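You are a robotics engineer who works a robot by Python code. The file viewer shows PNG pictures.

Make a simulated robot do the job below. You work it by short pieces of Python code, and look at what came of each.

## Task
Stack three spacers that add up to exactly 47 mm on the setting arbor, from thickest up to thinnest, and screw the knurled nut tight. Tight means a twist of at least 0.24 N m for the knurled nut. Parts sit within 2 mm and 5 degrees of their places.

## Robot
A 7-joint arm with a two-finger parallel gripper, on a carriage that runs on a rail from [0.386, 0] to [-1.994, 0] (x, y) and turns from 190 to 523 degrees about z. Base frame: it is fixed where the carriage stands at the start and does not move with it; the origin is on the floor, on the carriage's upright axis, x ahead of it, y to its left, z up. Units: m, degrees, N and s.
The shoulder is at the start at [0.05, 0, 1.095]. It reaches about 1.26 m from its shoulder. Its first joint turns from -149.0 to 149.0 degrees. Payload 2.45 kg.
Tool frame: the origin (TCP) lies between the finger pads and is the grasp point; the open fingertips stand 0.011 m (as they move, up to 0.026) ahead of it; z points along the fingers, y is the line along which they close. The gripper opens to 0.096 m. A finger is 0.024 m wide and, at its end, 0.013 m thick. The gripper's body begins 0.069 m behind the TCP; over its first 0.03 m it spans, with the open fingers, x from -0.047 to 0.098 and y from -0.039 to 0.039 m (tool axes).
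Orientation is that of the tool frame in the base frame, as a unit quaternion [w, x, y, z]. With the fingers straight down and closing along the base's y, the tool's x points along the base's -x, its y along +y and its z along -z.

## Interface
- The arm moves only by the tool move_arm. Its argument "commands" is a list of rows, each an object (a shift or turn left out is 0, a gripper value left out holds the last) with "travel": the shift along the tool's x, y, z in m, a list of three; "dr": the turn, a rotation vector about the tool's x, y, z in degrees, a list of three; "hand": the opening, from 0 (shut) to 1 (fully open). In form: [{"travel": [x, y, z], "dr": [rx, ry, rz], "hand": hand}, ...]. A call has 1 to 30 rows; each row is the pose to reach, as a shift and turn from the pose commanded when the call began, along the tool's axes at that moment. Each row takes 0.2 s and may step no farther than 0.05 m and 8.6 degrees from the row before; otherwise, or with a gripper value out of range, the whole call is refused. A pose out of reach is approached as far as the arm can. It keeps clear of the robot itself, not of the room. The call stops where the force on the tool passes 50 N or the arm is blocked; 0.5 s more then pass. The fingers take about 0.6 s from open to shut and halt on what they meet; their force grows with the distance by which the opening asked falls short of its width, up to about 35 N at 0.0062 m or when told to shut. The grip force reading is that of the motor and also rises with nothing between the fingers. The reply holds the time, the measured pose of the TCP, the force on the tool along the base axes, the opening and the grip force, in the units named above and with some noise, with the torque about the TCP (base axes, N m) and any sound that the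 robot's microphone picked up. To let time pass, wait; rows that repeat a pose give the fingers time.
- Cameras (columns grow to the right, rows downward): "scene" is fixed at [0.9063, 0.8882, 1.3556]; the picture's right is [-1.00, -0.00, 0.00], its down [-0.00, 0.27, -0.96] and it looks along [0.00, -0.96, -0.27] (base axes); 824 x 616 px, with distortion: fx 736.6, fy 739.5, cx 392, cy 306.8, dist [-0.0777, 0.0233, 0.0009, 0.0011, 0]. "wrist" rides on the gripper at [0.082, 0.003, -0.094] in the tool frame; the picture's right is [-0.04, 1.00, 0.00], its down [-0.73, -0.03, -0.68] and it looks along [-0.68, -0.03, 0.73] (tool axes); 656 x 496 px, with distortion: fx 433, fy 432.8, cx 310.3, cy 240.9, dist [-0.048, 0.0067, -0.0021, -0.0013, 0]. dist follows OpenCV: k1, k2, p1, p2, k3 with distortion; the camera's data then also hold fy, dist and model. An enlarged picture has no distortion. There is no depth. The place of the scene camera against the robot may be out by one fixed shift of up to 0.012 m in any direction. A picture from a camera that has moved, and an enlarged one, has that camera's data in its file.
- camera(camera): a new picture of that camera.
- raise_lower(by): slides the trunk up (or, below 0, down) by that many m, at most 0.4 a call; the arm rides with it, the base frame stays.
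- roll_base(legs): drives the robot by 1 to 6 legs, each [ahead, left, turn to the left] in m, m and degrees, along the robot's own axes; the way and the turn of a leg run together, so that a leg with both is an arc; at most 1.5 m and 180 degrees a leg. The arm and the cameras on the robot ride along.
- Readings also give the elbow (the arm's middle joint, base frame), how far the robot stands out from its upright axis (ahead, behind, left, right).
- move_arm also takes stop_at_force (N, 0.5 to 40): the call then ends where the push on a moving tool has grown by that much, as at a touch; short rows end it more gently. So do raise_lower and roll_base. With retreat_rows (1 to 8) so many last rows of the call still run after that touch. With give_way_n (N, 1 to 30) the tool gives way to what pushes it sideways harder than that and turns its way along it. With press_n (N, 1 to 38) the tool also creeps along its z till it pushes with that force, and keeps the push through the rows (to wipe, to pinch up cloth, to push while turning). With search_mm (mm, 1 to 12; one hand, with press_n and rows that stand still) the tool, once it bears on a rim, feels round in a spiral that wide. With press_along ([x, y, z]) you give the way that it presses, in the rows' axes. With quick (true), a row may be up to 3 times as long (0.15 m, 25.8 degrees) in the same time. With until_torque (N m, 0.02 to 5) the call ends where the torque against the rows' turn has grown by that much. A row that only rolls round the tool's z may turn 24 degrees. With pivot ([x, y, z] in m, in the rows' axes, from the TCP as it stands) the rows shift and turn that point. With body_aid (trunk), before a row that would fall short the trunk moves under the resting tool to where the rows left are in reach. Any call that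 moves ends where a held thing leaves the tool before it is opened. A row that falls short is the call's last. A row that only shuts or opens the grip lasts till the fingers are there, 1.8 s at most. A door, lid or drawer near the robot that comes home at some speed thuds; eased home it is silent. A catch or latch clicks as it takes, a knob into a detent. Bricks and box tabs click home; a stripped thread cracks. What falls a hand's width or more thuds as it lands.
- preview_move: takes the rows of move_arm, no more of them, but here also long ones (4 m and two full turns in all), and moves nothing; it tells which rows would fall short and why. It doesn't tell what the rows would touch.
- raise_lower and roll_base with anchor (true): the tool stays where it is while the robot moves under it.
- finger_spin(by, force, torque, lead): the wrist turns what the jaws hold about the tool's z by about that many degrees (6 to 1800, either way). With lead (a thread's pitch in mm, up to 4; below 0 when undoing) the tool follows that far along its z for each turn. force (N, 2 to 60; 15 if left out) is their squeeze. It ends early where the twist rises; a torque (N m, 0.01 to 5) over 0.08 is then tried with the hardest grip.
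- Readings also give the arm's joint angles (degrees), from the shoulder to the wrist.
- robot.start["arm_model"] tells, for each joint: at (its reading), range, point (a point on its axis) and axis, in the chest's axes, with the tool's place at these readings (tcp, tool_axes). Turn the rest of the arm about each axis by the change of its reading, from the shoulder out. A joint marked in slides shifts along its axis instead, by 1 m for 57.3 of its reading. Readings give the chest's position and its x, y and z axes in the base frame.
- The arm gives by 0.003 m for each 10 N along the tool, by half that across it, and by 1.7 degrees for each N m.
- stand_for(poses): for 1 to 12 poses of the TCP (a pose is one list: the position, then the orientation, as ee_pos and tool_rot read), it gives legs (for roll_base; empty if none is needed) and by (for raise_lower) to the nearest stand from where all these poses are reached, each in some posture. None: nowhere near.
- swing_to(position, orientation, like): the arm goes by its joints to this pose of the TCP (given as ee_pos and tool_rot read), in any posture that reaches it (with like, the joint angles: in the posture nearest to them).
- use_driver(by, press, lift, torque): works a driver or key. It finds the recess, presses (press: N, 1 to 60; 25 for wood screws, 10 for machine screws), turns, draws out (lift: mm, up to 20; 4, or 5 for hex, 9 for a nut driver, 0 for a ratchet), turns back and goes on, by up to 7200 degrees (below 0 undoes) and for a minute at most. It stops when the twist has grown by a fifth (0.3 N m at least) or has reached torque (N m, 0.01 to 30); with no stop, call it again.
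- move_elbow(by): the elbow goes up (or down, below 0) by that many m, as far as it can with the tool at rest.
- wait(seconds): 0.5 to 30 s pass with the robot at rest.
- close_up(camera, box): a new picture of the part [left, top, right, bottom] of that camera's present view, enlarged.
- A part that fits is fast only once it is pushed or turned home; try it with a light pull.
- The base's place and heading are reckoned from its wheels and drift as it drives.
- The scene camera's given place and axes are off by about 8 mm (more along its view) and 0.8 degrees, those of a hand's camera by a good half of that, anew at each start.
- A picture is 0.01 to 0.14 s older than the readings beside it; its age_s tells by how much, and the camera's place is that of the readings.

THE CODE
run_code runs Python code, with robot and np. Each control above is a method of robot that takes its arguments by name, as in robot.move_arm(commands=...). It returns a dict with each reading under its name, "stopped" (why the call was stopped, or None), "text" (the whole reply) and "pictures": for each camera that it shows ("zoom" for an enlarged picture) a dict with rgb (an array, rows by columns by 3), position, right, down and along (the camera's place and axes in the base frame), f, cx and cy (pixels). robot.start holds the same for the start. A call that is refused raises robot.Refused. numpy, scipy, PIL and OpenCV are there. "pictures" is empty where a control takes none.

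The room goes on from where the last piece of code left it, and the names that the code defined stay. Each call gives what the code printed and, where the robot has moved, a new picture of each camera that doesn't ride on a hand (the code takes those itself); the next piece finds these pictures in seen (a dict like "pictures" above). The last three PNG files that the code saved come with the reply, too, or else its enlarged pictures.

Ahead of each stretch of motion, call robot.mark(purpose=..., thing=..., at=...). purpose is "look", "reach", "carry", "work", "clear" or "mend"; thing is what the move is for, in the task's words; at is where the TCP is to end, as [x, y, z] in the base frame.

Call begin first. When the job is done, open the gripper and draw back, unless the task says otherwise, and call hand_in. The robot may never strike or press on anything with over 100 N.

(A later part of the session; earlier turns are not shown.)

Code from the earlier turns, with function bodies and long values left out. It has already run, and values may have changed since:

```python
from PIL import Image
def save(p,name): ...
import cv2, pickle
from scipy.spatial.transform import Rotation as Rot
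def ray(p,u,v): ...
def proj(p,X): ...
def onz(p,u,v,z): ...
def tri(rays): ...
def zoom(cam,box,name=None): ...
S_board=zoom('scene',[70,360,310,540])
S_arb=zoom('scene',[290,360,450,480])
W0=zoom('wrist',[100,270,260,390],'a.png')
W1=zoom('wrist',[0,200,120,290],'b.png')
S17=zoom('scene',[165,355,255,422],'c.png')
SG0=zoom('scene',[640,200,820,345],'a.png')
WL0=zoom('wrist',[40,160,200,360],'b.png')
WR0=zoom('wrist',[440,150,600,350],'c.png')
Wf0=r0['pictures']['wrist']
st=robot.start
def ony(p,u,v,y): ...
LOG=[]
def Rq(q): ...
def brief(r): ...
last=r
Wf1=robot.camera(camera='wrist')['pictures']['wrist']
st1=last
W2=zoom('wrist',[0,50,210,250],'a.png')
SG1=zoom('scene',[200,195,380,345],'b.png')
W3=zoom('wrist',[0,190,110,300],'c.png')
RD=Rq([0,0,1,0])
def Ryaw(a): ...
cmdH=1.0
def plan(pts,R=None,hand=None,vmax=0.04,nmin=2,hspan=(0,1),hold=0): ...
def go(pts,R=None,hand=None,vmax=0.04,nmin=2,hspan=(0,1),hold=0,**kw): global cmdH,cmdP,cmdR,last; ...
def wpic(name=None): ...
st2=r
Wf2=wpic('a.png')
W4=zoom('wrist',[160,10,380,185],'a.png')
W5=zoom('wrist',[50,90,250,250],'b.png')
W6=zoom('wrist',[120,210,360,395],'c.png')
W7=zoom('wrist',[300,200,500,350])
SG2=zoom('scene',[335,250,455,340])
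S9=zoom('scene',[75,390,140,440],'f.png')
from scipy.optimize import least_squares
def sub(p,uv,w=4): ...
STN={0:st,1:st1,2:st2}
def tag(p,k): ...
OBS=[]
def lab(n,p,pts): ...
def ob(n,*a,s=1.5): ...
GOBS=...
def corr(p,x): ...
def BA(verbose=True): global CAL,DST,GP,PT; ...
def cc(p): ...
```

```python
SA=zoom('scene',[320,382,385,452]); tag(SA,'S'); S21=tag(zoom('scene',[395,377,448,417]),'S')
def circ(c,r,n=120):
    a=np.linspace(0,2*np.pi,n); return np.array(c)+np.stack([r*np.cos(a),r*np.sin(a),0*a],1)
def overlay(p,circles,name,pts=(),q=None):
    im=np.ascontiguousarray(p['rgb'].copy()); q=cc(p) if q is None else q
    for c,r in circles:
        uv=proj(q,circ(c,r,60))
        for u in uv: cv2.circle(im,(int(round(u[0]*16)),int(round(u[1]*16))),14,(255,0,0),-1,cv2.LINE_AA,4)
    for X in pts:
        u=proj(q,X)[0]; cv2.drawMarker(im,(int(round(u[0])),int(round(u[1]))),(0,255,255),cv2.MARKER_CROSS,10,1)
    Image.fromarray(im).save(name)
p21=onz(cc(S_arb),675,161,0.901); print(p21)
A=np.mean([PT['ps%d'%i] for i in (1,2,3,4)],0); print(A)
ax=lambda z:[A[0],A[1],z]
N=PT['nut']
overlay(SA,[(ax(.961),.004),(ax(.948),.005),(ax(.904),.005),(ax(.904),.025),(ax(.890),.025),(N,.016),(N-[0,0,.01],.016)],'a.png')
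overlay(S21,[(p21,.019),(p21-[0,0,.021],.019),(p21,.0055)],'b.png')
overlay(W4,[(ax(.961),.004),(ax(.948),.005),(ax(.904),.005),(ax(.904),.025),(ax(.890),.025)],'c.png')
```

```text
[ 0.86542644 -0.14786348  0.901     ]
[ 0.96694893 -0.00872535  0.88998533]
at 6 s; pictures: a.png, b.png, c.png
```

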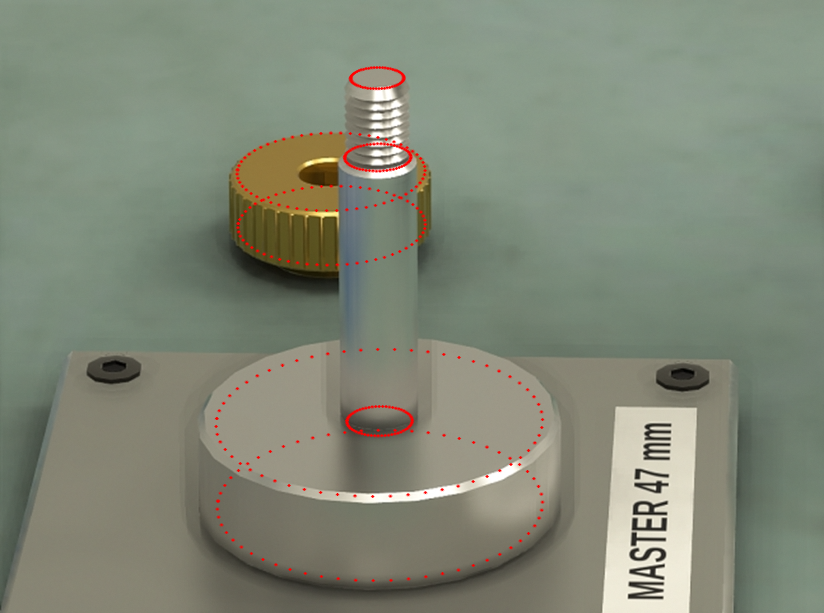

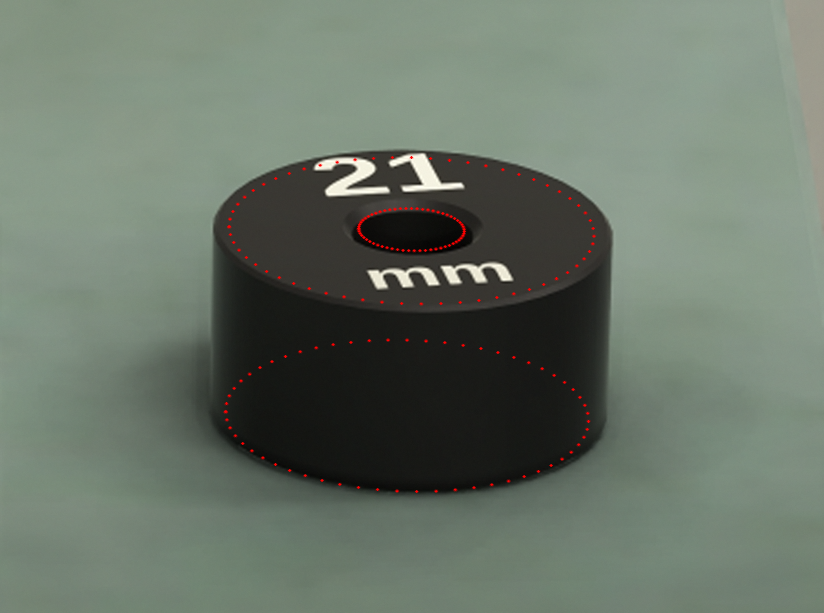

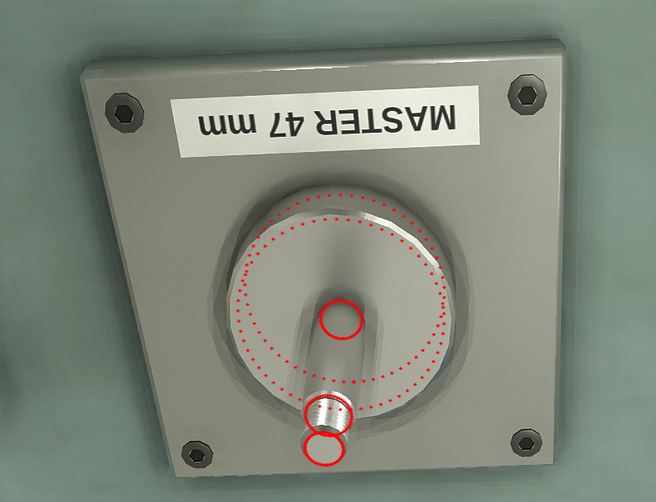

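```python
robot.mark(purpose='reach',thing='21 mm spacer',at=[0.8654,-0.148,0.91])
r=go([[0.872,-0.125,0.995],[0.8654,-0.148,0.945]],hand=0.60)
STN[3]=r; Wf3=tag(wpic('a.png'),3)
W8=tag(zoom('wrist',[170,40,470,270],'b.png'),3)
SG3=tag(zoom('scene',[380,320,470,420],'c.png'),'S')
for q in (W8,SG3): print({k:v for k,v in q.items() if k in('f','cx','cy')},q['rgb'].shape)
```

```text
{'t': 7.9, 'ee_pos': [0.8649, -0.1481, 0.9455], 'tool_rot': [-0.001, -0.002, 1.0, 0.0], 'force': [-1.1, -0.3, -0.5], 'torque': [0.01, 0.03, 0.01], 'finger_gap': 0.0576, 'grasp_force': 0.1, 'stopped': None}
{'f': 931.0, 'cx': 305.8, 'cy': 438.2} (502, 656, 3)
{'f': 4522.1, 'cx': 209.2, 'cy': -80.7} (613, 824, 3)
at 8 s; pictures: scene, a.png, b.png, c.png
```

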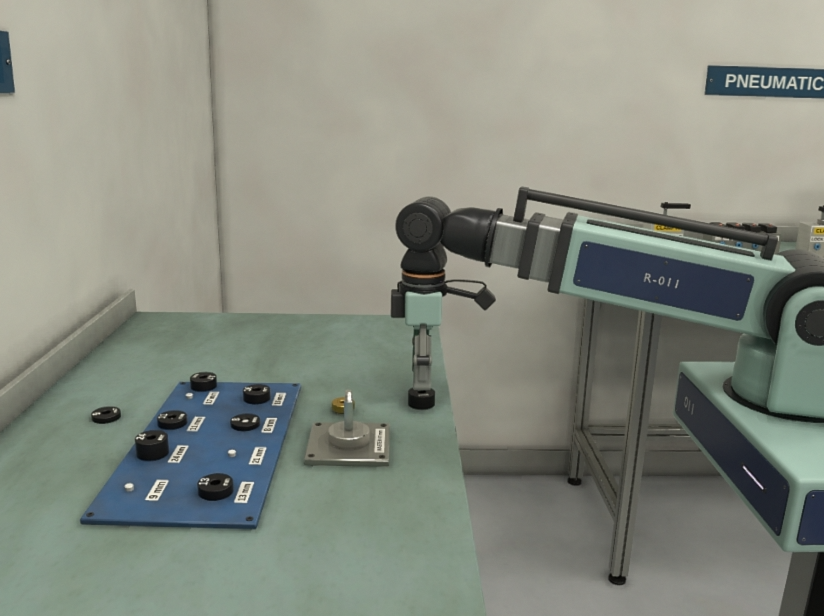

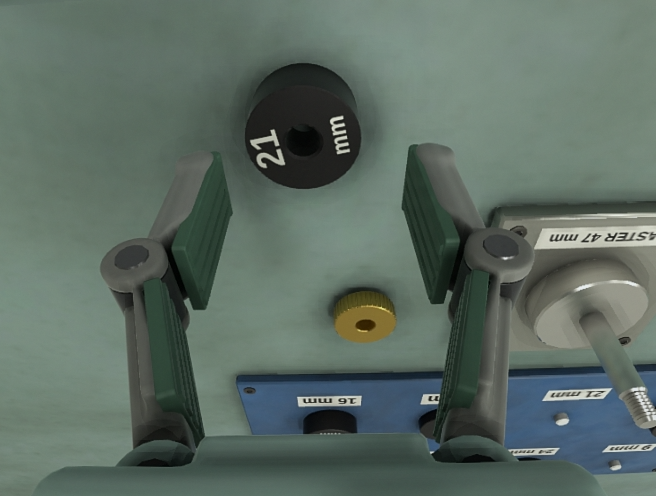

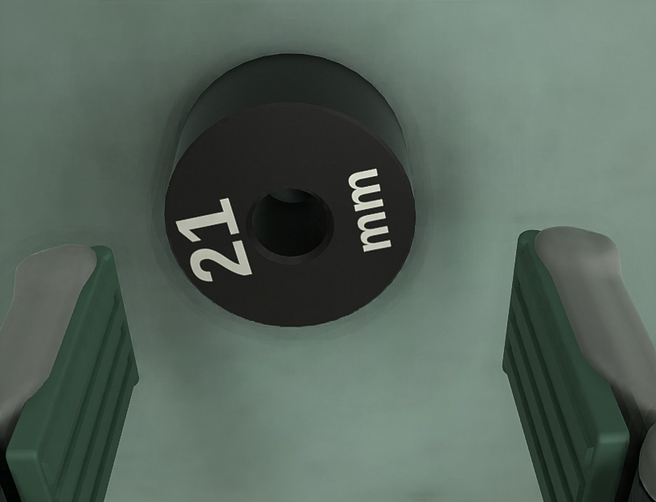

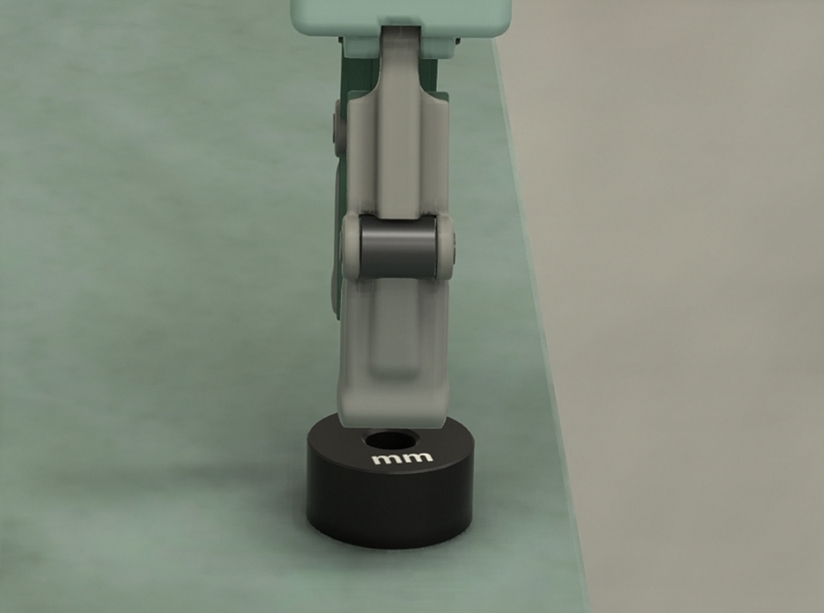

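```python
W9=tag(zoom('wrist',[470,200,656,440],'a.png'),3)
W10=tag(zoom('wrist',[230,275,420,420],'b.png'),3)
W11=tag(zoom('wrist',[90,140,250,320],'c.png'),3)
for q in (W9,W10,W11): print({k:v for k,v in q.items() if k in('f','cx','cy')},q['rgb'].shape)
for n in ('MBR','MTR','ps2','ps4','tip','21BR','21BL','21TL','21TR'): print(n,proj(cc(W9),PT[n]).round(1))
for n in ('nut','scrC'): print(n,proj(cc(W10),PT[n]).round(1))
```

```text
{'f': 866.6, 'cx': -77.7, 'cy': 83.2} (502, 656, 3)
{'f': 1469.8, 'cx': 276.5, 'cy': -115.9} (502, 656, 3)
{'f': 1191.0, 'cx': 717.6, 'cy': 280.1} (502, 656, 3)
MBR [[407.1  69.9]]
MTR [[388.6 110.9]]
ps2 [[354.5  79.4]]
ps4 [[264.6 306.2]]
tip [[646.7 480.7]]
21BR [[420.  398.5]]
21BL [[555.3 396.5]]
21TL [[536.1 417.2]]
21TR [[405.5 418.9]]
nut [[486.  190.5]]
scrC [[ 82.1 410.7]]
at 8 s; pictures: a.png, b.png, c.png
```

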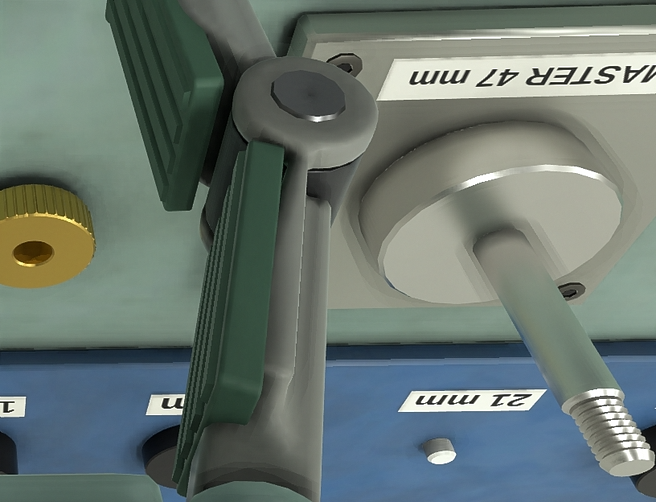

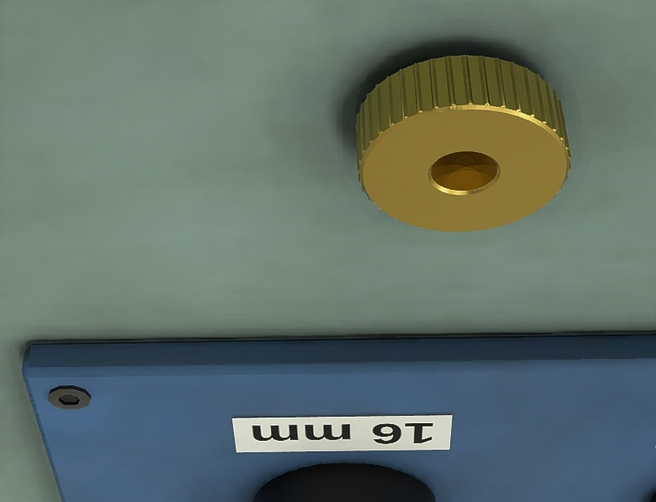

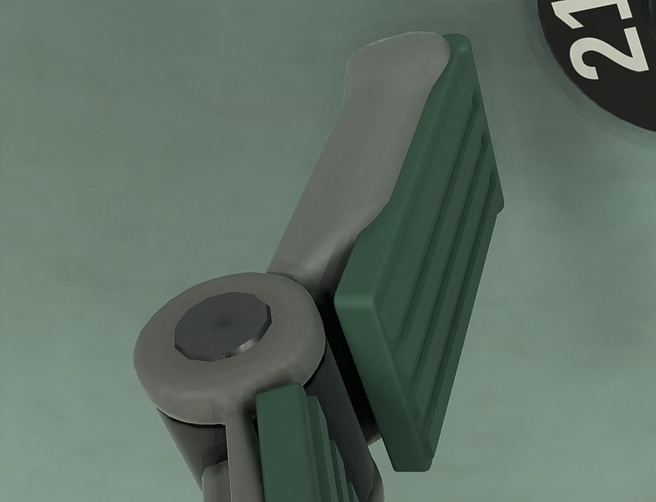

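```python
lab('M',W9,[(396,59),None,None,(379,100)])
lab('21',W9,[(412,391),(546,389),(528,410),(398,412)])
lab('16',W10,[(232,418),(453,414),(451,449),(236,453)])
lab('16',S_board,[(695,150),(729,151),(711,110),(743,111)])
ob('nut',W10,(465,173),s=2); ob('scrC',W10,(69,397)); ob('tip',W9,(632,468),s=3)
ob('h21',W8,(290,224),S21,(413,227),s=3)
BA()
for n in ('h21','tip','nut','h17','h9','ps1','ps2','ps3','ps4','MBR','16BR','13BL'): print(n,PT[n].round(4))
print(STN[3]['text'])
def intool(p,uv,axis,val):
    q=corr(p,CAL); s=STN[p['stn']]; Rt=Rq(s['tool_rot']); o,d=ray(q,*uv); o=Rt.inv().apply(o-np.array(s['ee_pos'])); d=Rt.inv().apply(d)
    return o+d*(val-o[axis])/d[axis]
print(intool(W11,(223,326),0,GP[0]),intool(W9,(309,94),0,GP[0]))
for k,p in ((0,Wf0),(1,Wf1),(2,Wf2),(3,Wf3)):
    s=STN[k];Rt=Rq(s['tool_rot']); print(Rt.inv().apply(p['position']-np.array(s['ee_pos'])).round(4),Rt.inv().apply(p['along']).round(4),Rt.inv().apply(p['right']).round(4))
```

```text
rms 0.4546669204279426
wrist dp [-2.81 -2.39  1.3 ] [0.59 0.34 0.8 ] dr [ 0.16  0.26 -0.01] [0.1  0.23 0.12]
scene dp [-3.35  2.86 -3.32] dr [1.21 0.75 0.43]
grip [ 13.35  61.63 -35.89  12.5   10.97]
0 [-1.17 -0.17  1.37] [ 0.05  0.06 -0.02]
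1 [ 0.03  0.11 -0.16] [-0.03 -0.2   0.02]
2 [-0.35 -0.68 -0.35] [-0.01  0.04 -0.04]
3 [0.43 0.38 0.56] [ 0.01 -0.02  0.02]
bad 24BL 1 [-3.  -0.5]
gres [ 0.1  0.5  0.  -0.2 -0.5  0.1  0.1 -0.5 -0.3  0.9 -1.6  0.5  0.9 -0.3
  2.7 -0.5  1.9 -0.4  1.6 -0.5 -1.5  0.1 -1.5 -0.1  0.2 -0.4  0.8 -0.5
 -0.3 -1.3]
h21 [ 0.8642 -0.1529  0.8979]
tip [ 0.9668 -0.01    0.9593]
nut [ 0.9829 -0.1239  0.8919]
h17 [ 1.211  -0.1875  0.9014]
h9 [ 1.3311 -0.0836  0.8853]
ps1 [0.9202 0.036  0.8882]
ps2 [ 0.9207 -0.0561  0.8878]
ps3 [1.0124 0.0364 0.888 ]
ps4 [ 1.0128 -0.0556  0.8876]
MBR [ 0.9182 -0.0452  0.8876]
16BR [ 1.0758 -0.1677  0.885 ]
13BL [1.0746 0.1487 0.886 ]
t: 7.9
ee_pos: [0.8649, -0.1481, 0.9455]
tool_rot: [-0.001, -0.002, 1.0, 0.0]
force: [-1.1, -0.3, -0.5]
torque: [0.01, 0.03, 0.01]
finger_gap: 0.0576
grasp_force: 0.1
joint angles: [16.9, 97.5, 1.4, 1.5, -0.2, -97.5, -17.1]
elbow: [0.7686, -0.1165, 1.1465]
joints allow a turn about the tool's z of: [190.0, -150.0]
trunk travel left (down, up): [-0.6, 0.11]
robot x, y, heading: [0.3343, -0.0051, -0.2]
stands out: [0.581, 2.535, 0.288, 0.218]
chest position: [0.332, 0.0003, 1.0956]
chest axes: [[1.0, 0.0, 0.0], [0.0, 1.0, 0.0], [0.0, 0.0, 1.0]]
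[ 0.01335374 -0.04193229 -0.02200727] [ 0.01335374  0.0404034  -0.02167159]
[ 0.0843  0.0044 -0.0952] [-0.679  -0.0284  0.7334] [-4.220e-02  9.991e-01 -5.000e-04]
[ 0.0842  0.004  -0.0931] [-0.678  -0.0282  0.7344] [-4.230e-02  9.991e-01 -7.000e-04]
[ 0.0824  0.0045 -0.0943] [-0.6787 -0.0288  0.7339] [-4.210e-02  9.991e-01  3.000e-04]
[ 0.0826  0.0037 -0.0918] [-0.6791 -0.0296  0.7334] [-0.0423  0.9991  0.0011]
at 8 s; pictures: none, as the robot has not moved
```

```python
MP=np.array([0.0826,0.0036,-0.0938])
Ms=[Rq(STN[k]['tool_rot']).inv().apply([p['right'],p['down'],p['along']]) for k,p in ((0,Wf0),(1,Wf1),(2,Wf2),(3,Wf3))]
U,_,V=np.linalg.svd(np.mean(Ms,0)); MR=U@V   # rows right, down, along in tool
POSE={}
def reg(k,r,p):
    STN[k]=r
    M=np.array([p['right'],p['down'],p['along']]); U,_,V=np.linalg.svd(M); M=U@V
    R2=Rot.from_matrix(M.T@MR); R1=Rq(r['tool_rot']); Rm=Rot.concatenate([R1,R2]).mean()
    P=0.6*np.array(r['ee_pos'])+0.4*(np.array(p['position'])-Rm.apply(MP))
    POSE[k]=(P,Rm); return p
for k,p in ((0,Wf0),(1,Wf1),(2,Wf2),(3,Wf3)): reg(k,STN[k],p); print(POSE[k][0].round(4),(POSE[k][1]*RD.inv()).as_rotvec(degrees=True).round(2))
def tpose(k,D=None):
    D=DST if D is None else D
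    d=D.get(k,np.zeros(6)); return POSE[k][0]+d[:3],Rot.from_rotvec(d[3:])*POSE[k][1]
def cam(p,x,D):
    q=dict(p)
    if p['stn']=='S':
        q['position']=np.array(p['position'])+x[6:9]
        M=np.array([p['right'],p['down'],p['along']]); U,_,V=np.linalg.svd(M); M=U@V
        q['right'],q['down'],q['along']=Rot.from_rotvec(x[9:12]).apply(M)
    else:
        P,R=tpose(p['stn'],D); q['position']=P+R.apply(MP+x[:3]); q['right'],q['down'],q['along']=(R*Rot.from_rotvec(x[3:6])).apply(MR)
    return q
def cc(p): return cam(p,CAL,DST)
def ct(p):
    q=dict(p); q['position']=MP+CAL[:3]; q['right'],q['down'],q['along']=Rot.from_rotvec(CAL[3:6]).apply(MR); return q
def intool(p,uv,axis,val):
    o,d=ray(ct(p),*uv); return o+d*(val-o[axis])/d[axis]
GOBS=[g for g in GOBS]
GOBS+=[('pin3',1,-1,W11,3,(223,326),2),('pin3',1,1,W9,3,(309,94),1.5),('pin3',1,1,SG3,3,(455,246),2),('pin3',-1,-1,SG3,3,(334,128),2)]
def BA(verbose=True):
    global CAL,PT,DST,GP
    names=sorted({o[0] for o in OBS}); ks=sorted(POSE)
    X0=[PT[n] if n in PT else tri([ray(cc(o[1]),*o[2]) for o in OBS if o[0]==n])[0] for n in names]
    NG=19
    x0=np.r_[CAL,[.0135,.0613,-.0358,.012,.011,.042,-.022],np.zeros(6*len(ks)),np.ravel(X0)]
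    idx={n:i for i,n in enumerate(names)}
    grp={}
    for i,o in enumerate(OBS): grp.setdefault(id(o[1]),[]).append(i)
    G=[(OBS[v[0]][1],v,[idx[OBS[i][0]] for i in v],np.array([OBS[i][2] for i in v],float),np.array([[OBS[i][3]] for i in v])) for v in grp.values()]
    def res(x):
        D=dict(zip(ks,x[NG:NG+6*len(ks)].reshape(-1,6))); X=x[NG+6*len(ks):].reshape(-1,3); C={}
        o=np.zeros((len(OBS),2))
        for p,v,ii,uv,s in G:
            C[id(p)]=cam(p,x,D); o[v]=(proj(C[id(p)],X[ii])-uv)/s
        out=list(o.ravel())
        for kind,sx,sy,p,k,uv,s in GOBS:
            if id(p) not in C: C[id(p)]=cam(p,x,D)
            t={'pin':[sx*x[12],sy*x[13],x[14]],'tip':[sx*x[15],sy*.0478,x[16]],'pin3':[sx*x[12],sy*x[17],x[18]]}[kind]
            P,R=tpose(k,D); out+=list((proj(C[id(p)],P+R.apply(t))[0]-uv)/s)
        out+=list(x[0:3]/.004)+list(x[3:6]/.007)+list(x[6:9]/.012)+list(x[9:12]/.014)+[(x[15]-.012)/.001,(x[16]-.011)/.0005]
        for k in ks: out+=list(D[k][:3]/(.002 if k==0 else .0006))+list(D[k][3:]/.0012)
        return np.array(out)
    s=least_squares(res,x0,loss='soft_l1',x_scale=0.001,max_nfev=30); x=s.x
    CAL=x[:12]; GP=x[12:NG]; DST=dict(zip(ks,x[NG:NG+6*len(ks)].reshape(-1,6))); PT.update(dict(zip(names,x[NG+6*len(ks):].reshape(-1,3))))
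    cov=np.linalg.pinv(s.jac.T@s.jac); sd=np.sqrt(np.diag(cov))
    if verbose:
        print('rms',np.sqrt(np.mean(s.fun**2)))
        print('wrist dp',(x[:3]*1e3).round(2),(sd[:3]*1e3).round(2),'dr',np.degrees(x[3:6]).round(2),np.degrees(sd[3:6]).round(2))
        print('scene dp',(x[6:9]*1e3).round(2),'dr',np.degrees(x[9:12]).round(2)); print('grip',(GP*1e3).round(2))
        for k in ks: print(k,(DST[k][:3]*1e3).round(2),np.degrees(DST[k][3:]).round(2))
        for i,o in enumerate(OBS):
            if np.abs(s.fun[2*i:2*i+2]).max()>2: print('bad',o[0],o[1]['stn'],s.fun[2*i:2*i+2].round(1))
        print('gres',s.fun[2*len(OBS):2*len(OBS)+2*len(GOBS)].round(1))
BA()
for n in ('h21','tip','nut','h17','h9','ps1','ps2','ps3','ps4','MBR','16BR','13BL'): print(n,PT[n].round(4))
print(tpose(3)[0])
```

```text
[0.6607 0.3436 1.193 ] [ 0.01 -0.01  0.12]
[0.9904 0.3443 1.1932] [0.02 0.03 0.11]
[0.9076 0.0204 1.0854] [0.11 0.   0.12]
[ 0.8649 -0.1481  0.9447] [-0.03  0.1   0.23]
rms 0.3288653785722022
wrist dp [-2.27 -1.21  1.06] [0.38 0.26 0.7 ] dr [0.24 0.27 0.14] [0.09 0.2  0.1 ]
scene dp [-2.92  1.51 -4.3 ] dr [1.15 0.77 0.36]
grip [ 13.44  60.58 -35.72  12.37  10.98  41.51 -23.41]
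0 [-0.39 -0.09  1.  ] [ 0.02  0.04 -0.  ]
1 [ 0.14  0.03 -0.02] [-0.01 -0.02  0.  ]
2 [-0.29 -0.47 -0.2 ] [-0.02 -0.01 -0.02]
3 [0.17 0.42 0.15] [-0.   -0.01  0.01]
bad 24BL 1 [-3.1 -0.6]
gres [-0.2  0.6  0.  -0.2  0.2 -0.1 -0.1  0.7 -0.3  0.1 -0.4  1.1 -0.7 -0.1
  0.4 -0.4  0.6 -0.5  0.6 -0.6 -0.2 -0.3 -0.3 -0.3  0.8 -0.5  1.1 -0.5
 -0.4 -0.9  0.1 -0.5  0.   0.2 -0.4  0.  -0.5 -1. ]
h21 [ 0.8633 -0.1521  0.8991]
tip [ 0.9659 -0.0097  0.9602]
nut [ 0.9818 -0.1235  0.893 ]
h17 [ 1.2095 -0.1875  0.9024]
h9 [ 1.3296 -0.0843  0.8861]
ps1 [0.9195 0.0362 0.8892]
ps2 [ 0.9198 -0.0556  0.8889]
ps3 [1.0115 0.0364 0.8889]
ps4 [ 1.0117 -0.0554  0.8886]
MBR [ 0.9174 -0.0447  0.8888]
16BR [ 1.0744 -0.1674  0.8861]
13BL [1.0737 0.1483 0.8867]
[ 0.86509426 -0.14765174  0.9448742 ]
at 8 s; pictures: none, as the robot has not moved
```

```python
from scipy.ndimage import map_coordinates, gaussian_filter
def sil(q,c,r,h,n=90,ch=0.0005):
    # silhouette samples of an upright cylinder (top centre c, height h; h<0 in the tool frame): returns (3D offsets builder list)
    a=np.linspace(0,2*np.pi,n,endpoint=False); e=np.stack([np.cos(a),np.sin(a),0*a],1)
    v=np.array(q['position'])-c; v[2]=0; dv=np.linalg.norm(v)
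    near=(e@v)>r
    return e,near
def edges(p,q,c,r,h,w=8,chan=None,thr=2.0,sign=1,only=None):
    e,near=sil(q,np.array(c,float),r,h)
    g=gaussian_filter((p['rgb'].astype(float)@np.array(chan if chan is not None else [.3,.6,.1])),0.8)
    out=[]
    for ei,ni in zip(e,near):
        if only is not None and not only(ei,ni): continue
        X=np.array(c)+r*ei-[0,0,h*ni]
        t=np.array([-ei[1],ei[0],0]); u=proj(q,X)[0]; ut=proj(q,X+1e-4*t)[0]-u; nrm=np.array([ut[1],-ut[0]]); nrm/=np.linalg.norm(nrm)
        if nrm@(proj(q,X+1e-4*ei)[0]-u)<0: nrm=-nrm
        s=np.arange(-w,w+.01,.25); pts=u+s[:,None]*nrm
        if pts.min()<1 or pts[:,0].max()>g.shape[1]-2 or pts[:,1].max()>g.shape[0]-2: continue
        pr=map_coordinates(g,[pts[:,1],pts[:,0]],order=1); d=sign*np.gradient(pr,.25); i=np.argmax(d)
        if d[i]>thr and 0<i<len(s)-1: out.append((ei,ni,pts[i],nrm))
    return out
def fitcyl(views,c,r,h,free='xyzr',ws=(14,6,4),ch=0.0004,name=None,**kw):
    x=np.r_[c,r].astype(float); m=np.array([k in free for k in 'xyzr']); sg=np.sign(h)
    for w in ws:
        E=[(q,edges(p,q,x[:3],x[3],h,w,**kw)) for p,q in views]
        def res(y):
            z=x.copy(); z[m]=y; o=[]
            for q,ee in E:
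                if not ee: continue
                X=np.array([z[:3]+z[3]*a-[0,0,h*b+sg*(-ch if b else ch)] for a,b,_,_ in ee])
                sc=np.linalg.norm(z[:3]-q['position'])/q['f']
                o+=list(np.sum((proj(q,X)-np.array([k[2] for k in ee]))*np.array([k[3] for k in ee]),1)*sc/1e-4)
            return np.array(o)
        s=least_squares(res,x[m],loss='cauchy',x_scale=1e-3); x[m]=s.x
    print('fit',x.round(5),'n',len(s.fun),'med mm',np.median(np.abs(s.fun)).round(2)/10)
    if name:
        im=np.ascontiguousarray(views[0][0]['rgb'].copy())
        for a,b,u,_ in E[0][1]:
            cv2.circle(im,(int(u[0]),int(u[1])),2,(0,255,255),-1)
        for u in proj(views[0][1],circ(x[:3],x[3],60)): cv2.circle(im,(int(u[0]),int(u[1])),1,(255,0,0),-1)
        Image.fromarray(im).save(name)
    return x
f21=fitcyl([(W8,cc(W8)),(S21,cc(S21))],PT['h21'],.0208,.021,name='a.png')
f9=fitcyl([(S9,cc(S9)),(W6,cc(W6))],PT['h9'],.0208,.009)
f17=fitcyl([(S17,cc(S17)),(W6,cc(W6))],PT['h17'],.0208,.017)
```

```text
fit [ 0.86345 -0.1521   0.89902  0.02092] n 174 med mm 0.06
fit [ 1.33012 -0.08473  0.88608  0.02084] n 170 med mm 0.101
fit [ 1.21026 -0.18911  0.90176  0.0212 ] n 137 med mm 0.10400000000000001
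at 8 s; pictures: a.png
```

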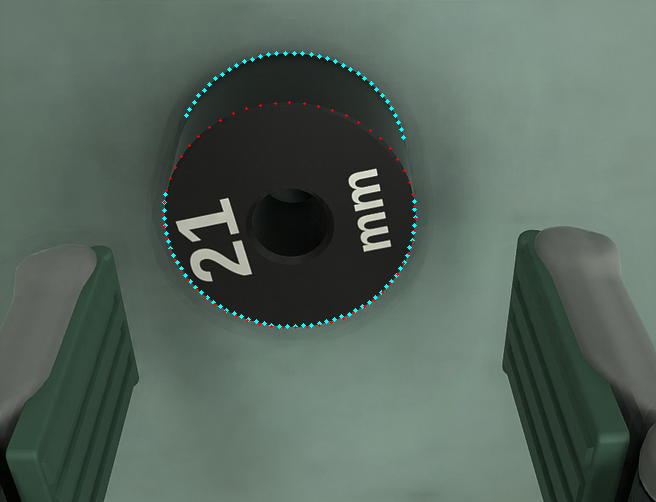

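```python
def grip(h,**kw):
    global cmdH,last
    r=robot.move_arm(commands=[{'hand':h}],**kw); cmdH=h; last=r; LOG.append(r); brief(r); return r
robot.mark(purpose='reach',thing='21 mm spacer',at=[0.8637,-0.1523,0.9075])
r=go([[0.8640,-0.1518,0.928],[0.8637,-0.1523,0.9075]],vmax=0.012)
r=grip(0.33)
Wf4=tag(reg(4,r,wpic('a.png')),4)
W12=tag(zoom('wrist',[190,100,440,300],'b.png'),4)
SG4=tag(zoom('scene',[380,335,470,420],'c.png'),'S')
```

```text
{'t': 9.3, 'ee_pos': [0.8639, -0.152, 0.9054], 'tool_rot': [-0.001, 0.0, 1.0, -0.001], 'force': [0.2, 0.8, 0.0], 'torque': [0.0, 0.0, 0.0], 'finger_gap': 0.0576, 'grasp_force': 0.0, 'stopped': None}
{'t': 10.0, 'ee_pos': [0.864, -0.152, 0.9056], 'tool_rot': [-0.001, 0.0, 1.0, -0.002], 'force': [0.5, 0.5, 1.2], 'torque': [-0.07, -0.02, 0.0], 'finger_gap': 0.041, 'grasp_force': 31.7, 'stopped': None}
at 10 s; pictures: scene, a.png, b.png, c.png
```

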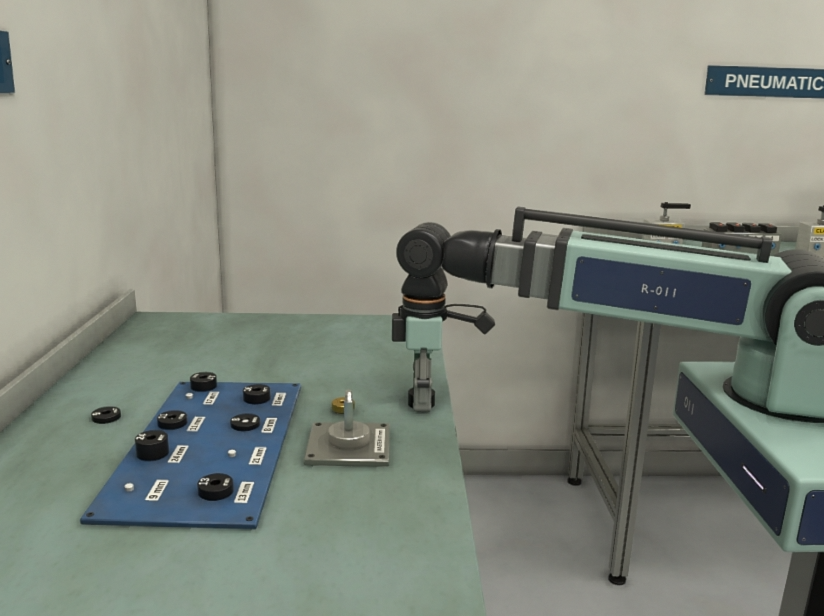

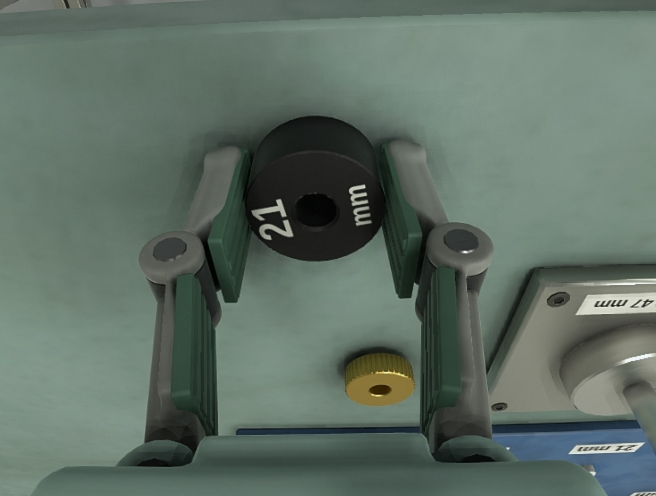

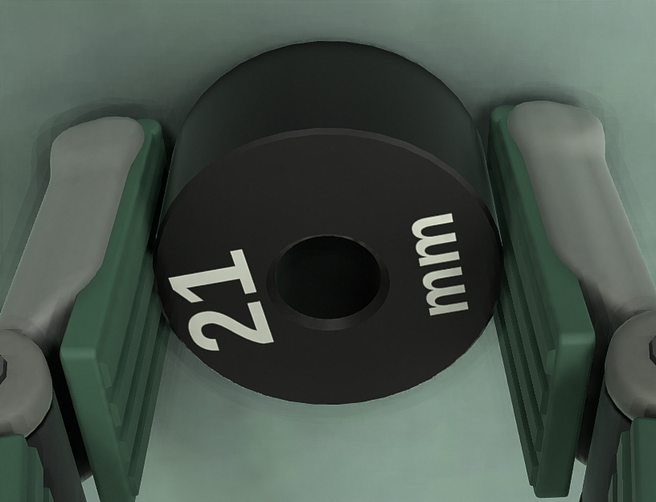

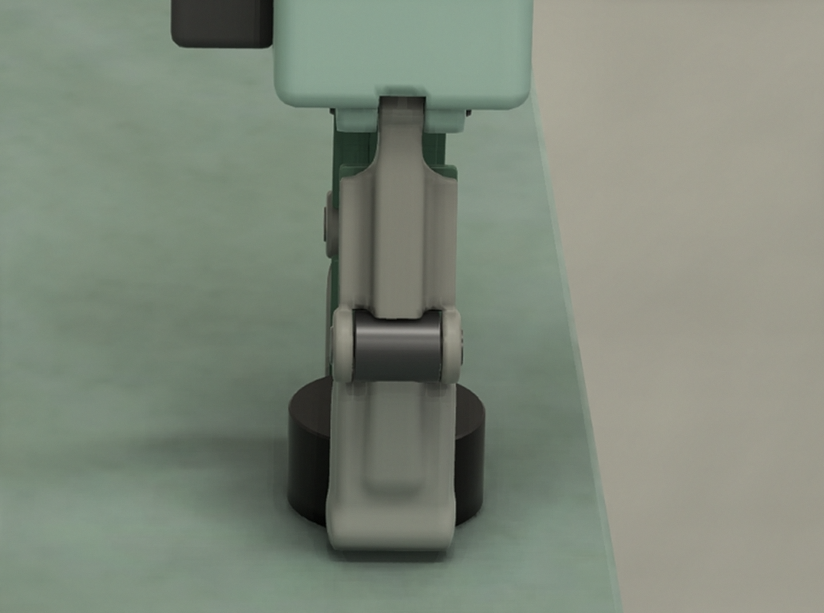

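```python
print(r['text']); print(POSE[4][0])
def inhand(p,z0,h,r=.02095,name='a.png',free='xyz',**kw):
    return fitcyl([(p,ct(p))],[0,0,z0],r,-h,free=free,name=name,only=lambda e,n:abs(e[1])<0.8,ws=(20,8,4),**kw)
h21=inhand(W12,.007,.021)
print(intool(W12,(328,283),2,h21[2]))
print('pins',intool(Wf4,(169,249),0,GP[0]),intool(Wf4,(461,240),0,GP[0]))
P,R=tpose(4); print(P+R.apply(h21[:3]))
```

```text
t: 10.0
ee_pos: [0.864, -0.152, 0.9056]
tool_rot: [-0.001, 0.0, 1.0, -0.002]
force: [0.5, 0.5, 1.2]
mean force: [-0.04, -0.12, 0.25]
torque: [-0.07, -0.02, 0.0]
finger_gap: 0.041
grasp_force: 31.7
joint angles: [17.4, 93.2, 1.2, 1.4, -0.3, -93.2, -17.5]
elbow: [0.7676, -0.1207, 1.1152]
joints allow a turn about the tool's z of: [190.0, -150.0]
trunk travel left (down, up): [-0.6, 0.11]
robot x, y, heading: [0.3343, -0.0051, -0.2]
stands out: [0.579, 2.535, 0.288, 0.218]
chest position: [0.332, 0.0003, 1.0956]
chest axes: [[1.0, 0.0, 0.0], [0.0, 1.0, 0.0], [0.0, 0.0, 1.0]]
[ 0.86287501 -0.15205745  0.9058443 ]
fit [-0.00072 -0.00013  0.00809  0.02095] n 54 med mm 0.019
[-0.00073106 -0.00017375  0.00808861]
pins [ 0.01344377 -0.03342442 -0.02110259] [ 0.01344377  0.03312693 -0.02098948]
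[ 0.86358886 -0.15222226  0.89775541]
at 10 s; pictures: a.png
```

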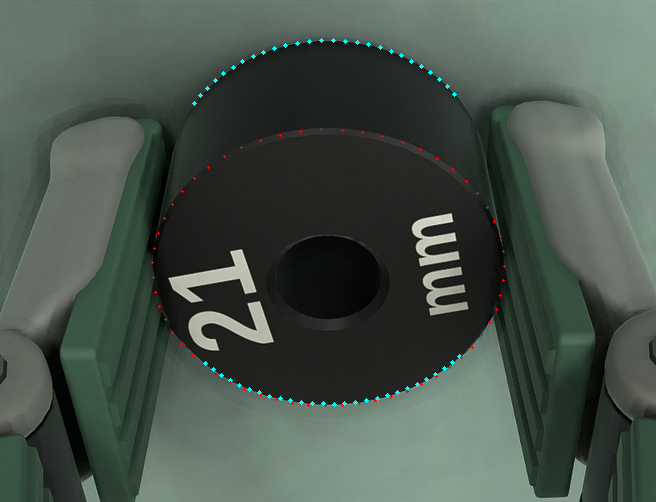

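```python
A=np.mean([PT['ps%d'%i] for i in (1,2,3,4)],0); print(A,PT['tip'])
AX=np.array([0.9657,-0.0096])
tx,ty=AX[0]-0.0007,AX[1]+0.0001
robot.mark(purpose='carry',thing='21 mm spacer',at=[tx,ty,0.933])
r=go([[0.868,-0.146,0.95],[0.90,-0.10,1.002],[0.95,-0.03,1.012],[tx,ty,0.999]],vmax=0.035)
Wf5=tag(reg(5,r,wpic('a.png')),5)
W13=tag(zoom('wrist',[170,0,460,280],'b.png'),5)
SG5=tag(zoom('scene',[300,345,400,450],'c.png'),'S')
```

```text
[ 0.96561834 -0.0095962   0.88892971] [ 0.96587984 -0.00968823  0.96019293]
{'t': 12.0, 'ee_pos': [0.908, -0.0866, 1.0045], 'tool_rot': [-0.002, -0.001, 1.0, -0.003], 'force': [0.8, 0.9, 0.1], 'torque': [0.0, -0.03, 0.01], 'finger_gap': 0.0318, 'grasp_force': 0.1, 'stopped': 'stopped in row 8: the held thing left the tool; the commanded pose is now the measured one'}
at 12 s; pictures: scene, a.png, b.png, c.png
```

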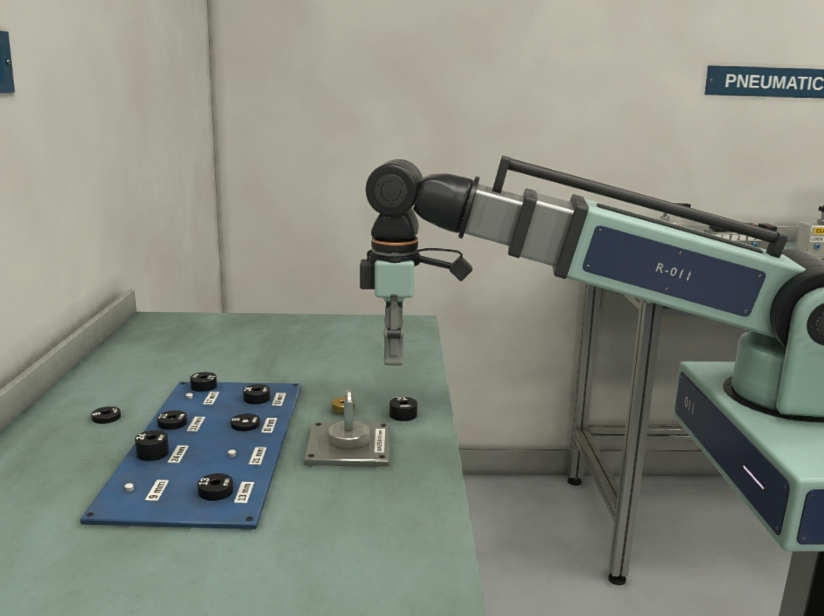

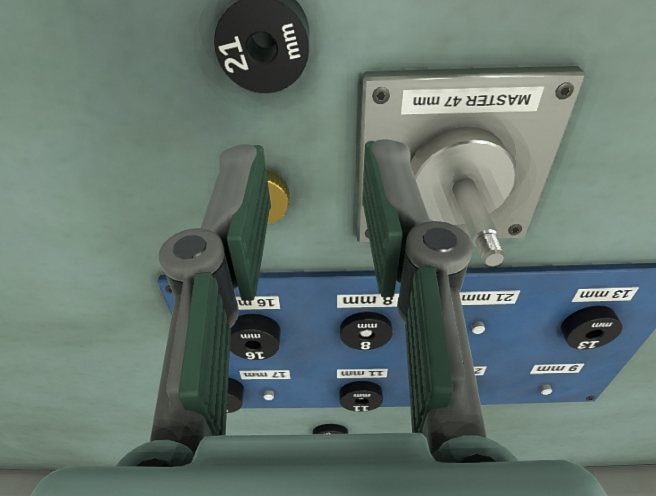

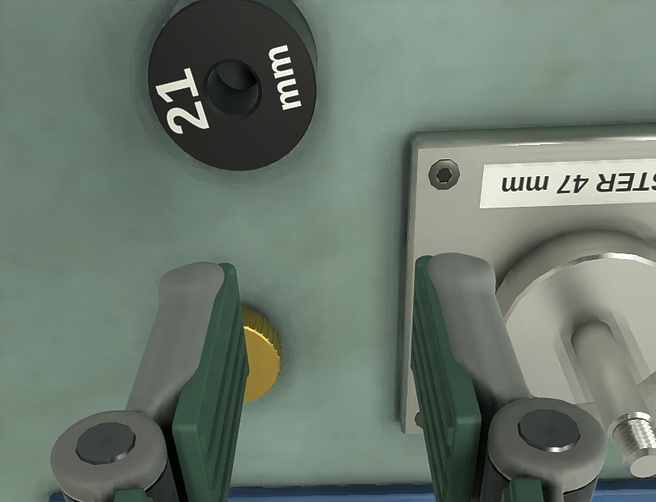

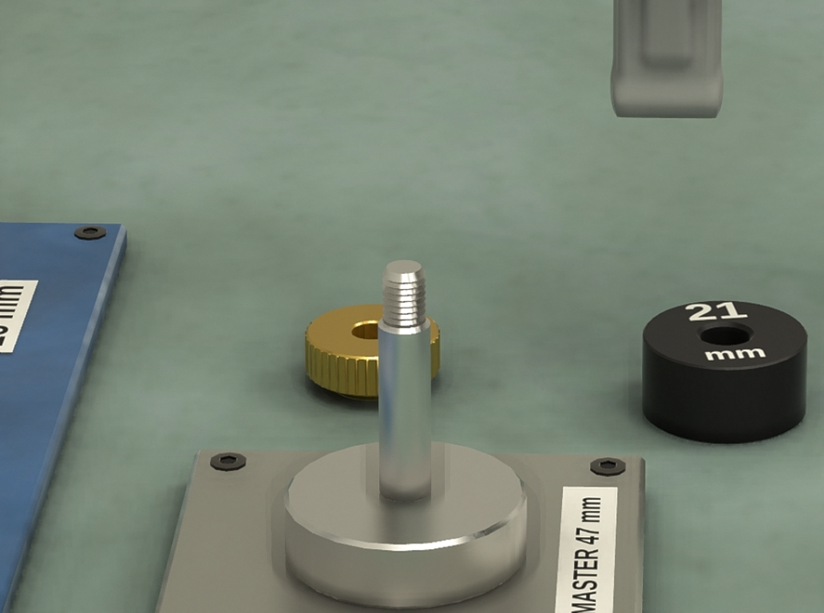

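```python
print(r['text'])
S21b=tag(zoom('scene',[377,387,430,427],'b.png'),'S')
W14=tag(zoom('wrist',[200,0,330,100]),5)
W15=tag(zoom('wrist',[350,55,600,275],'c.png'),5)
W16=tag(zoom('wrist',[440,275,640,415],'d.png'),5)
def auto(p,names,w=4,tol=3.0,s=1.0,off=(0,0)):
    n=0
    for nm in names:
        u=proj(cc(p),PT[nm])[0]+off
        if not(8<u[0]<p['rgb'].shape[1]-8 and 8<u[1]<p['rgb'].shape[0]-8): print('out',nm); continue
        g=cv2.cvtColor(p['rgb'],cv2.COLOR_RGB2GRAY).astype(np.float32)
        c=cv2.cornerSubPix(g,np.array([[u]],np.float32),(7,7),(-1,-1),(3,50,0.001))
        c=cv2.cornerSubPix(g,c,(w,w),(-1,-1),(3,50,0.001))[0,0]
        print(nm,u.round(1),(c-u).round(1))
        if 1e-3<np.linalg.norm(c-u)<tol: OBS.append((nm,p,tuple(c),s))
L=lambda n:[n+k for k in ('BR','BL','TL','TR')]
for nm in L('M')+['ps1','ps2','ps3','tip']: print(nm,proj(cc(W15),PT[nm]).round(1))
for nm in L('13')+L('9')+['21BL','21TL','scrB']: print(nm,proj(cc(W16),PT[nm]).round(1))
```

```text
t: 12.0
ee_pos: [0.908, -0.0866, 1.0045]
tool_rot: [-0.002, -0.001, 1.0, -0.003]
force: [0.8, 0.9, 0.1]
torque: [0.0, -0.03, 0.01]
finger_gap: 0.0318
grasp_force: 0.1
joint angles: [9.3, 103.2, 2.4, 2.6, -0.4, -103.2, -9.5]
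elbow: [0.8085, -0.0715, 1.1958]
joints allow a turn about the tool's z of: [180.0, -160.0]
trunk travel left (down, up): [-0.6, 0.11]
robot x, y, heading: [0.3342, -0.0051, -0.2]
stands out: [0.624, 2.535, 0.289, 0.218]
chest position: [0.3326, 0.0011, 1.0936]
chest axes: [[1.0, 0.0, -0.0002], [0.0, 1.0, -0.0006], [0.0002, 0.0006, 1.0]]
stopped in row 8: the held thing left the tool; the commanded pose is now the measured one
MBR [[156.4  84. ]]
MBL [[478.6  71.9]]
MTL [[460.4 128.2]]
MTR [[152.4 138.7]]
ps1 [[526.4  80.9]]
ps2 [[106.7  96.9]]
ps3 [[409.9 396.6]]
tip [[360.8 463. ]]
13BR [[441.2  67.4]]
13BL [[641.6  63.7]]
13TL [[615.8 105.6]]
13TR [[417.2 108.3]]
9BR [[301.3 307.5]]
9BL [[464.5 305.5]]
9TL [[444.5 333.1]]
9TR [[285.6 335. ]]
21BL [[251.1  71.2]]
21TL [[233.4 111.7]]
scrB [[486.5 417.9]]
at 12 s; pictures: b.png, c.png, d.png
```

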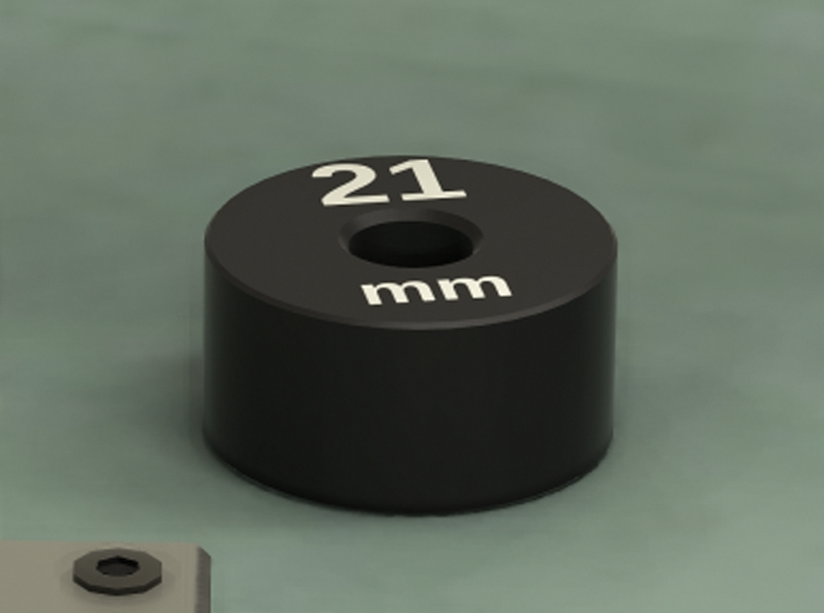

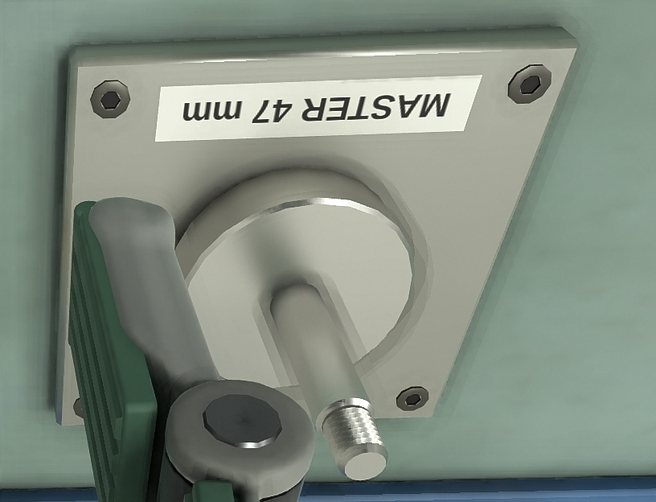

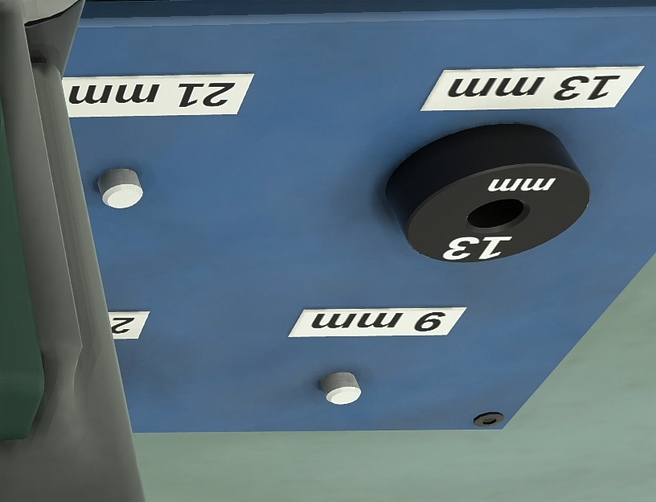

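```python
lab('M',W15,[(161,87),(482,75),(464,131),(155,142)])
ob('ps1',W15,(529,84));ob('ps2',W15,(110,99));ob('ps3',W15,(412,399));ob('tip',W15,(365,466),s=2)
lab('13',W16,[(444,70),(644,66),(619,108),(420,111)]);lab('9',W16,[(304,309),(467,307),(447,335),(288,337)]);lab('21',W16,[None,(255,73),(237,114),None]);ob('scrB',W16,(488,420))
BA()
c=onz(cc(S21b),412,238,0.899); print(c)
f21=fitcyl([(W13,cc(W13)),(S21b,cc(S21b))],c,.02095,.021,name='a.png',free='xyz')
print(tpose(5)[0],(tpose(5)[1]*RD.inv()).as_rotvec(degrees=True))
for n in ('tip','nut','ps1','ps2','ps3','ps4'): print(n,PT[n].round(4))
```

```text
rms 0.3230902853904284
wrist dp [-2.28 -1.24  1.11] [0.38 0.25 0.7 ] dr [0.23 0.25 0.12] [0.09 0.2  0.1 ]
scene dp [-2.95  1.17 -4.36] dr [1.15 0.75 0.37]
grip [ 13.44  60.56 -35.71  12.36  10.98  41.49 -23.4 ]
0 [-0.19 -0.12  0.94] [ 0.02  0.04 -0.  ]
1 [ 0.14  0.05 -0.01] [-0.01 -0.02  0.  ]
2 [-0.16 -0.22 -0.16] [-0.02 -0.01 -0.02]
3 [0.35 0.78 0.29] [ 0.   -0.01  0.01]
4 [-0.  0.  0.] [ 0. -0.  0.]
5 [-0.3  -0.36 -0.17] [-0.   -0.    0.01]
bad 24BL 1 [-3.1 -0.6]
gres [-0.2  0.6 -0.  -0.2  0.2 -0.1 -0.1  0.7 -0.4  0.1 -0.4  1.1 -0.7 -0.1
  0.3 -0.3  0.6 -0.6  0.5 -0.7 -0.1 -0.3 -0.3 -0.4  0.8 -0.5  1.1 -0.5
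 -0.4 -0.9  0.1 -0.5  0.   0.2 -0.4  0.  -0.5 -1. ]
[ 0.89145923 -0.11176905  0.899     ]
fit [ 0.89164 -0.11076  0.89925  0.02095] n 153 med mm 0.05
[ 0.90742153 -0.08709441  1.00402083] [-0.3584283   0.12941062  0.17713847]
tip [ 0.966  -0.0093  0.9604]
nut [ 0.9819 -0.1231  0.8932]
ps1 [0.9197 0.0365 0.8894]
ps2 [ 0.92   -0.0552  0.8891]
ps3 [1.0116 0.0367 0.8892]
ps4 [ 1.0118 -0.055   0.8889]
at 12 s; pictures: a.png
```

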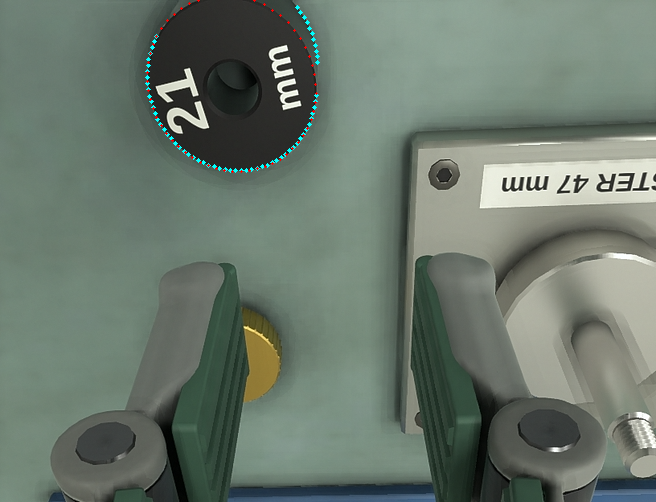

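```python
cmdP,cmdR=tpose(5); cmdP=cmdP.copy()
robot.mark(purpose='mend',thing='21 mm spacer',at=[0.8916,-0.1108,0.907])
r=go([[0.894,-0.107,0.965],[0.8916,-0.1108,0.935],[0.8916,-0.1108,0.907]],R=RD,hand=0.58,hspan=(0,0.4),vmax=0.02)
Wf6=tag(reg(6,r,wpic('a.png')),6)
W17=tag(zoom('wrist',[190,100,440,300]),6)
print(inhand(W17,.008,.021,name='b.png'),POSE[6][0])
```

```text
{'t': 14.1, 'ee_pos': [0.8933, -0.1131, 0.9052], 'tool_rot': [-0.002, 0.0, 1.0, -0.003], 'force': [-0.1, -0.7, 0.7], 'torque': [-0.01, 0.0, -0.02], 'finger_gap': 0.0553, 'grasp_force': 0.0, 'stopped': None}
fit [-0.00028  0.00084  0.00654  0.02095] n 54 med mm 0.022
[-0.0002793   0.00083559  0.00653915  0.02095   ] [ 0.89247133 -0.11303985  0.90515356]
at 14 s; pictures: scene, a.png, b.png
```

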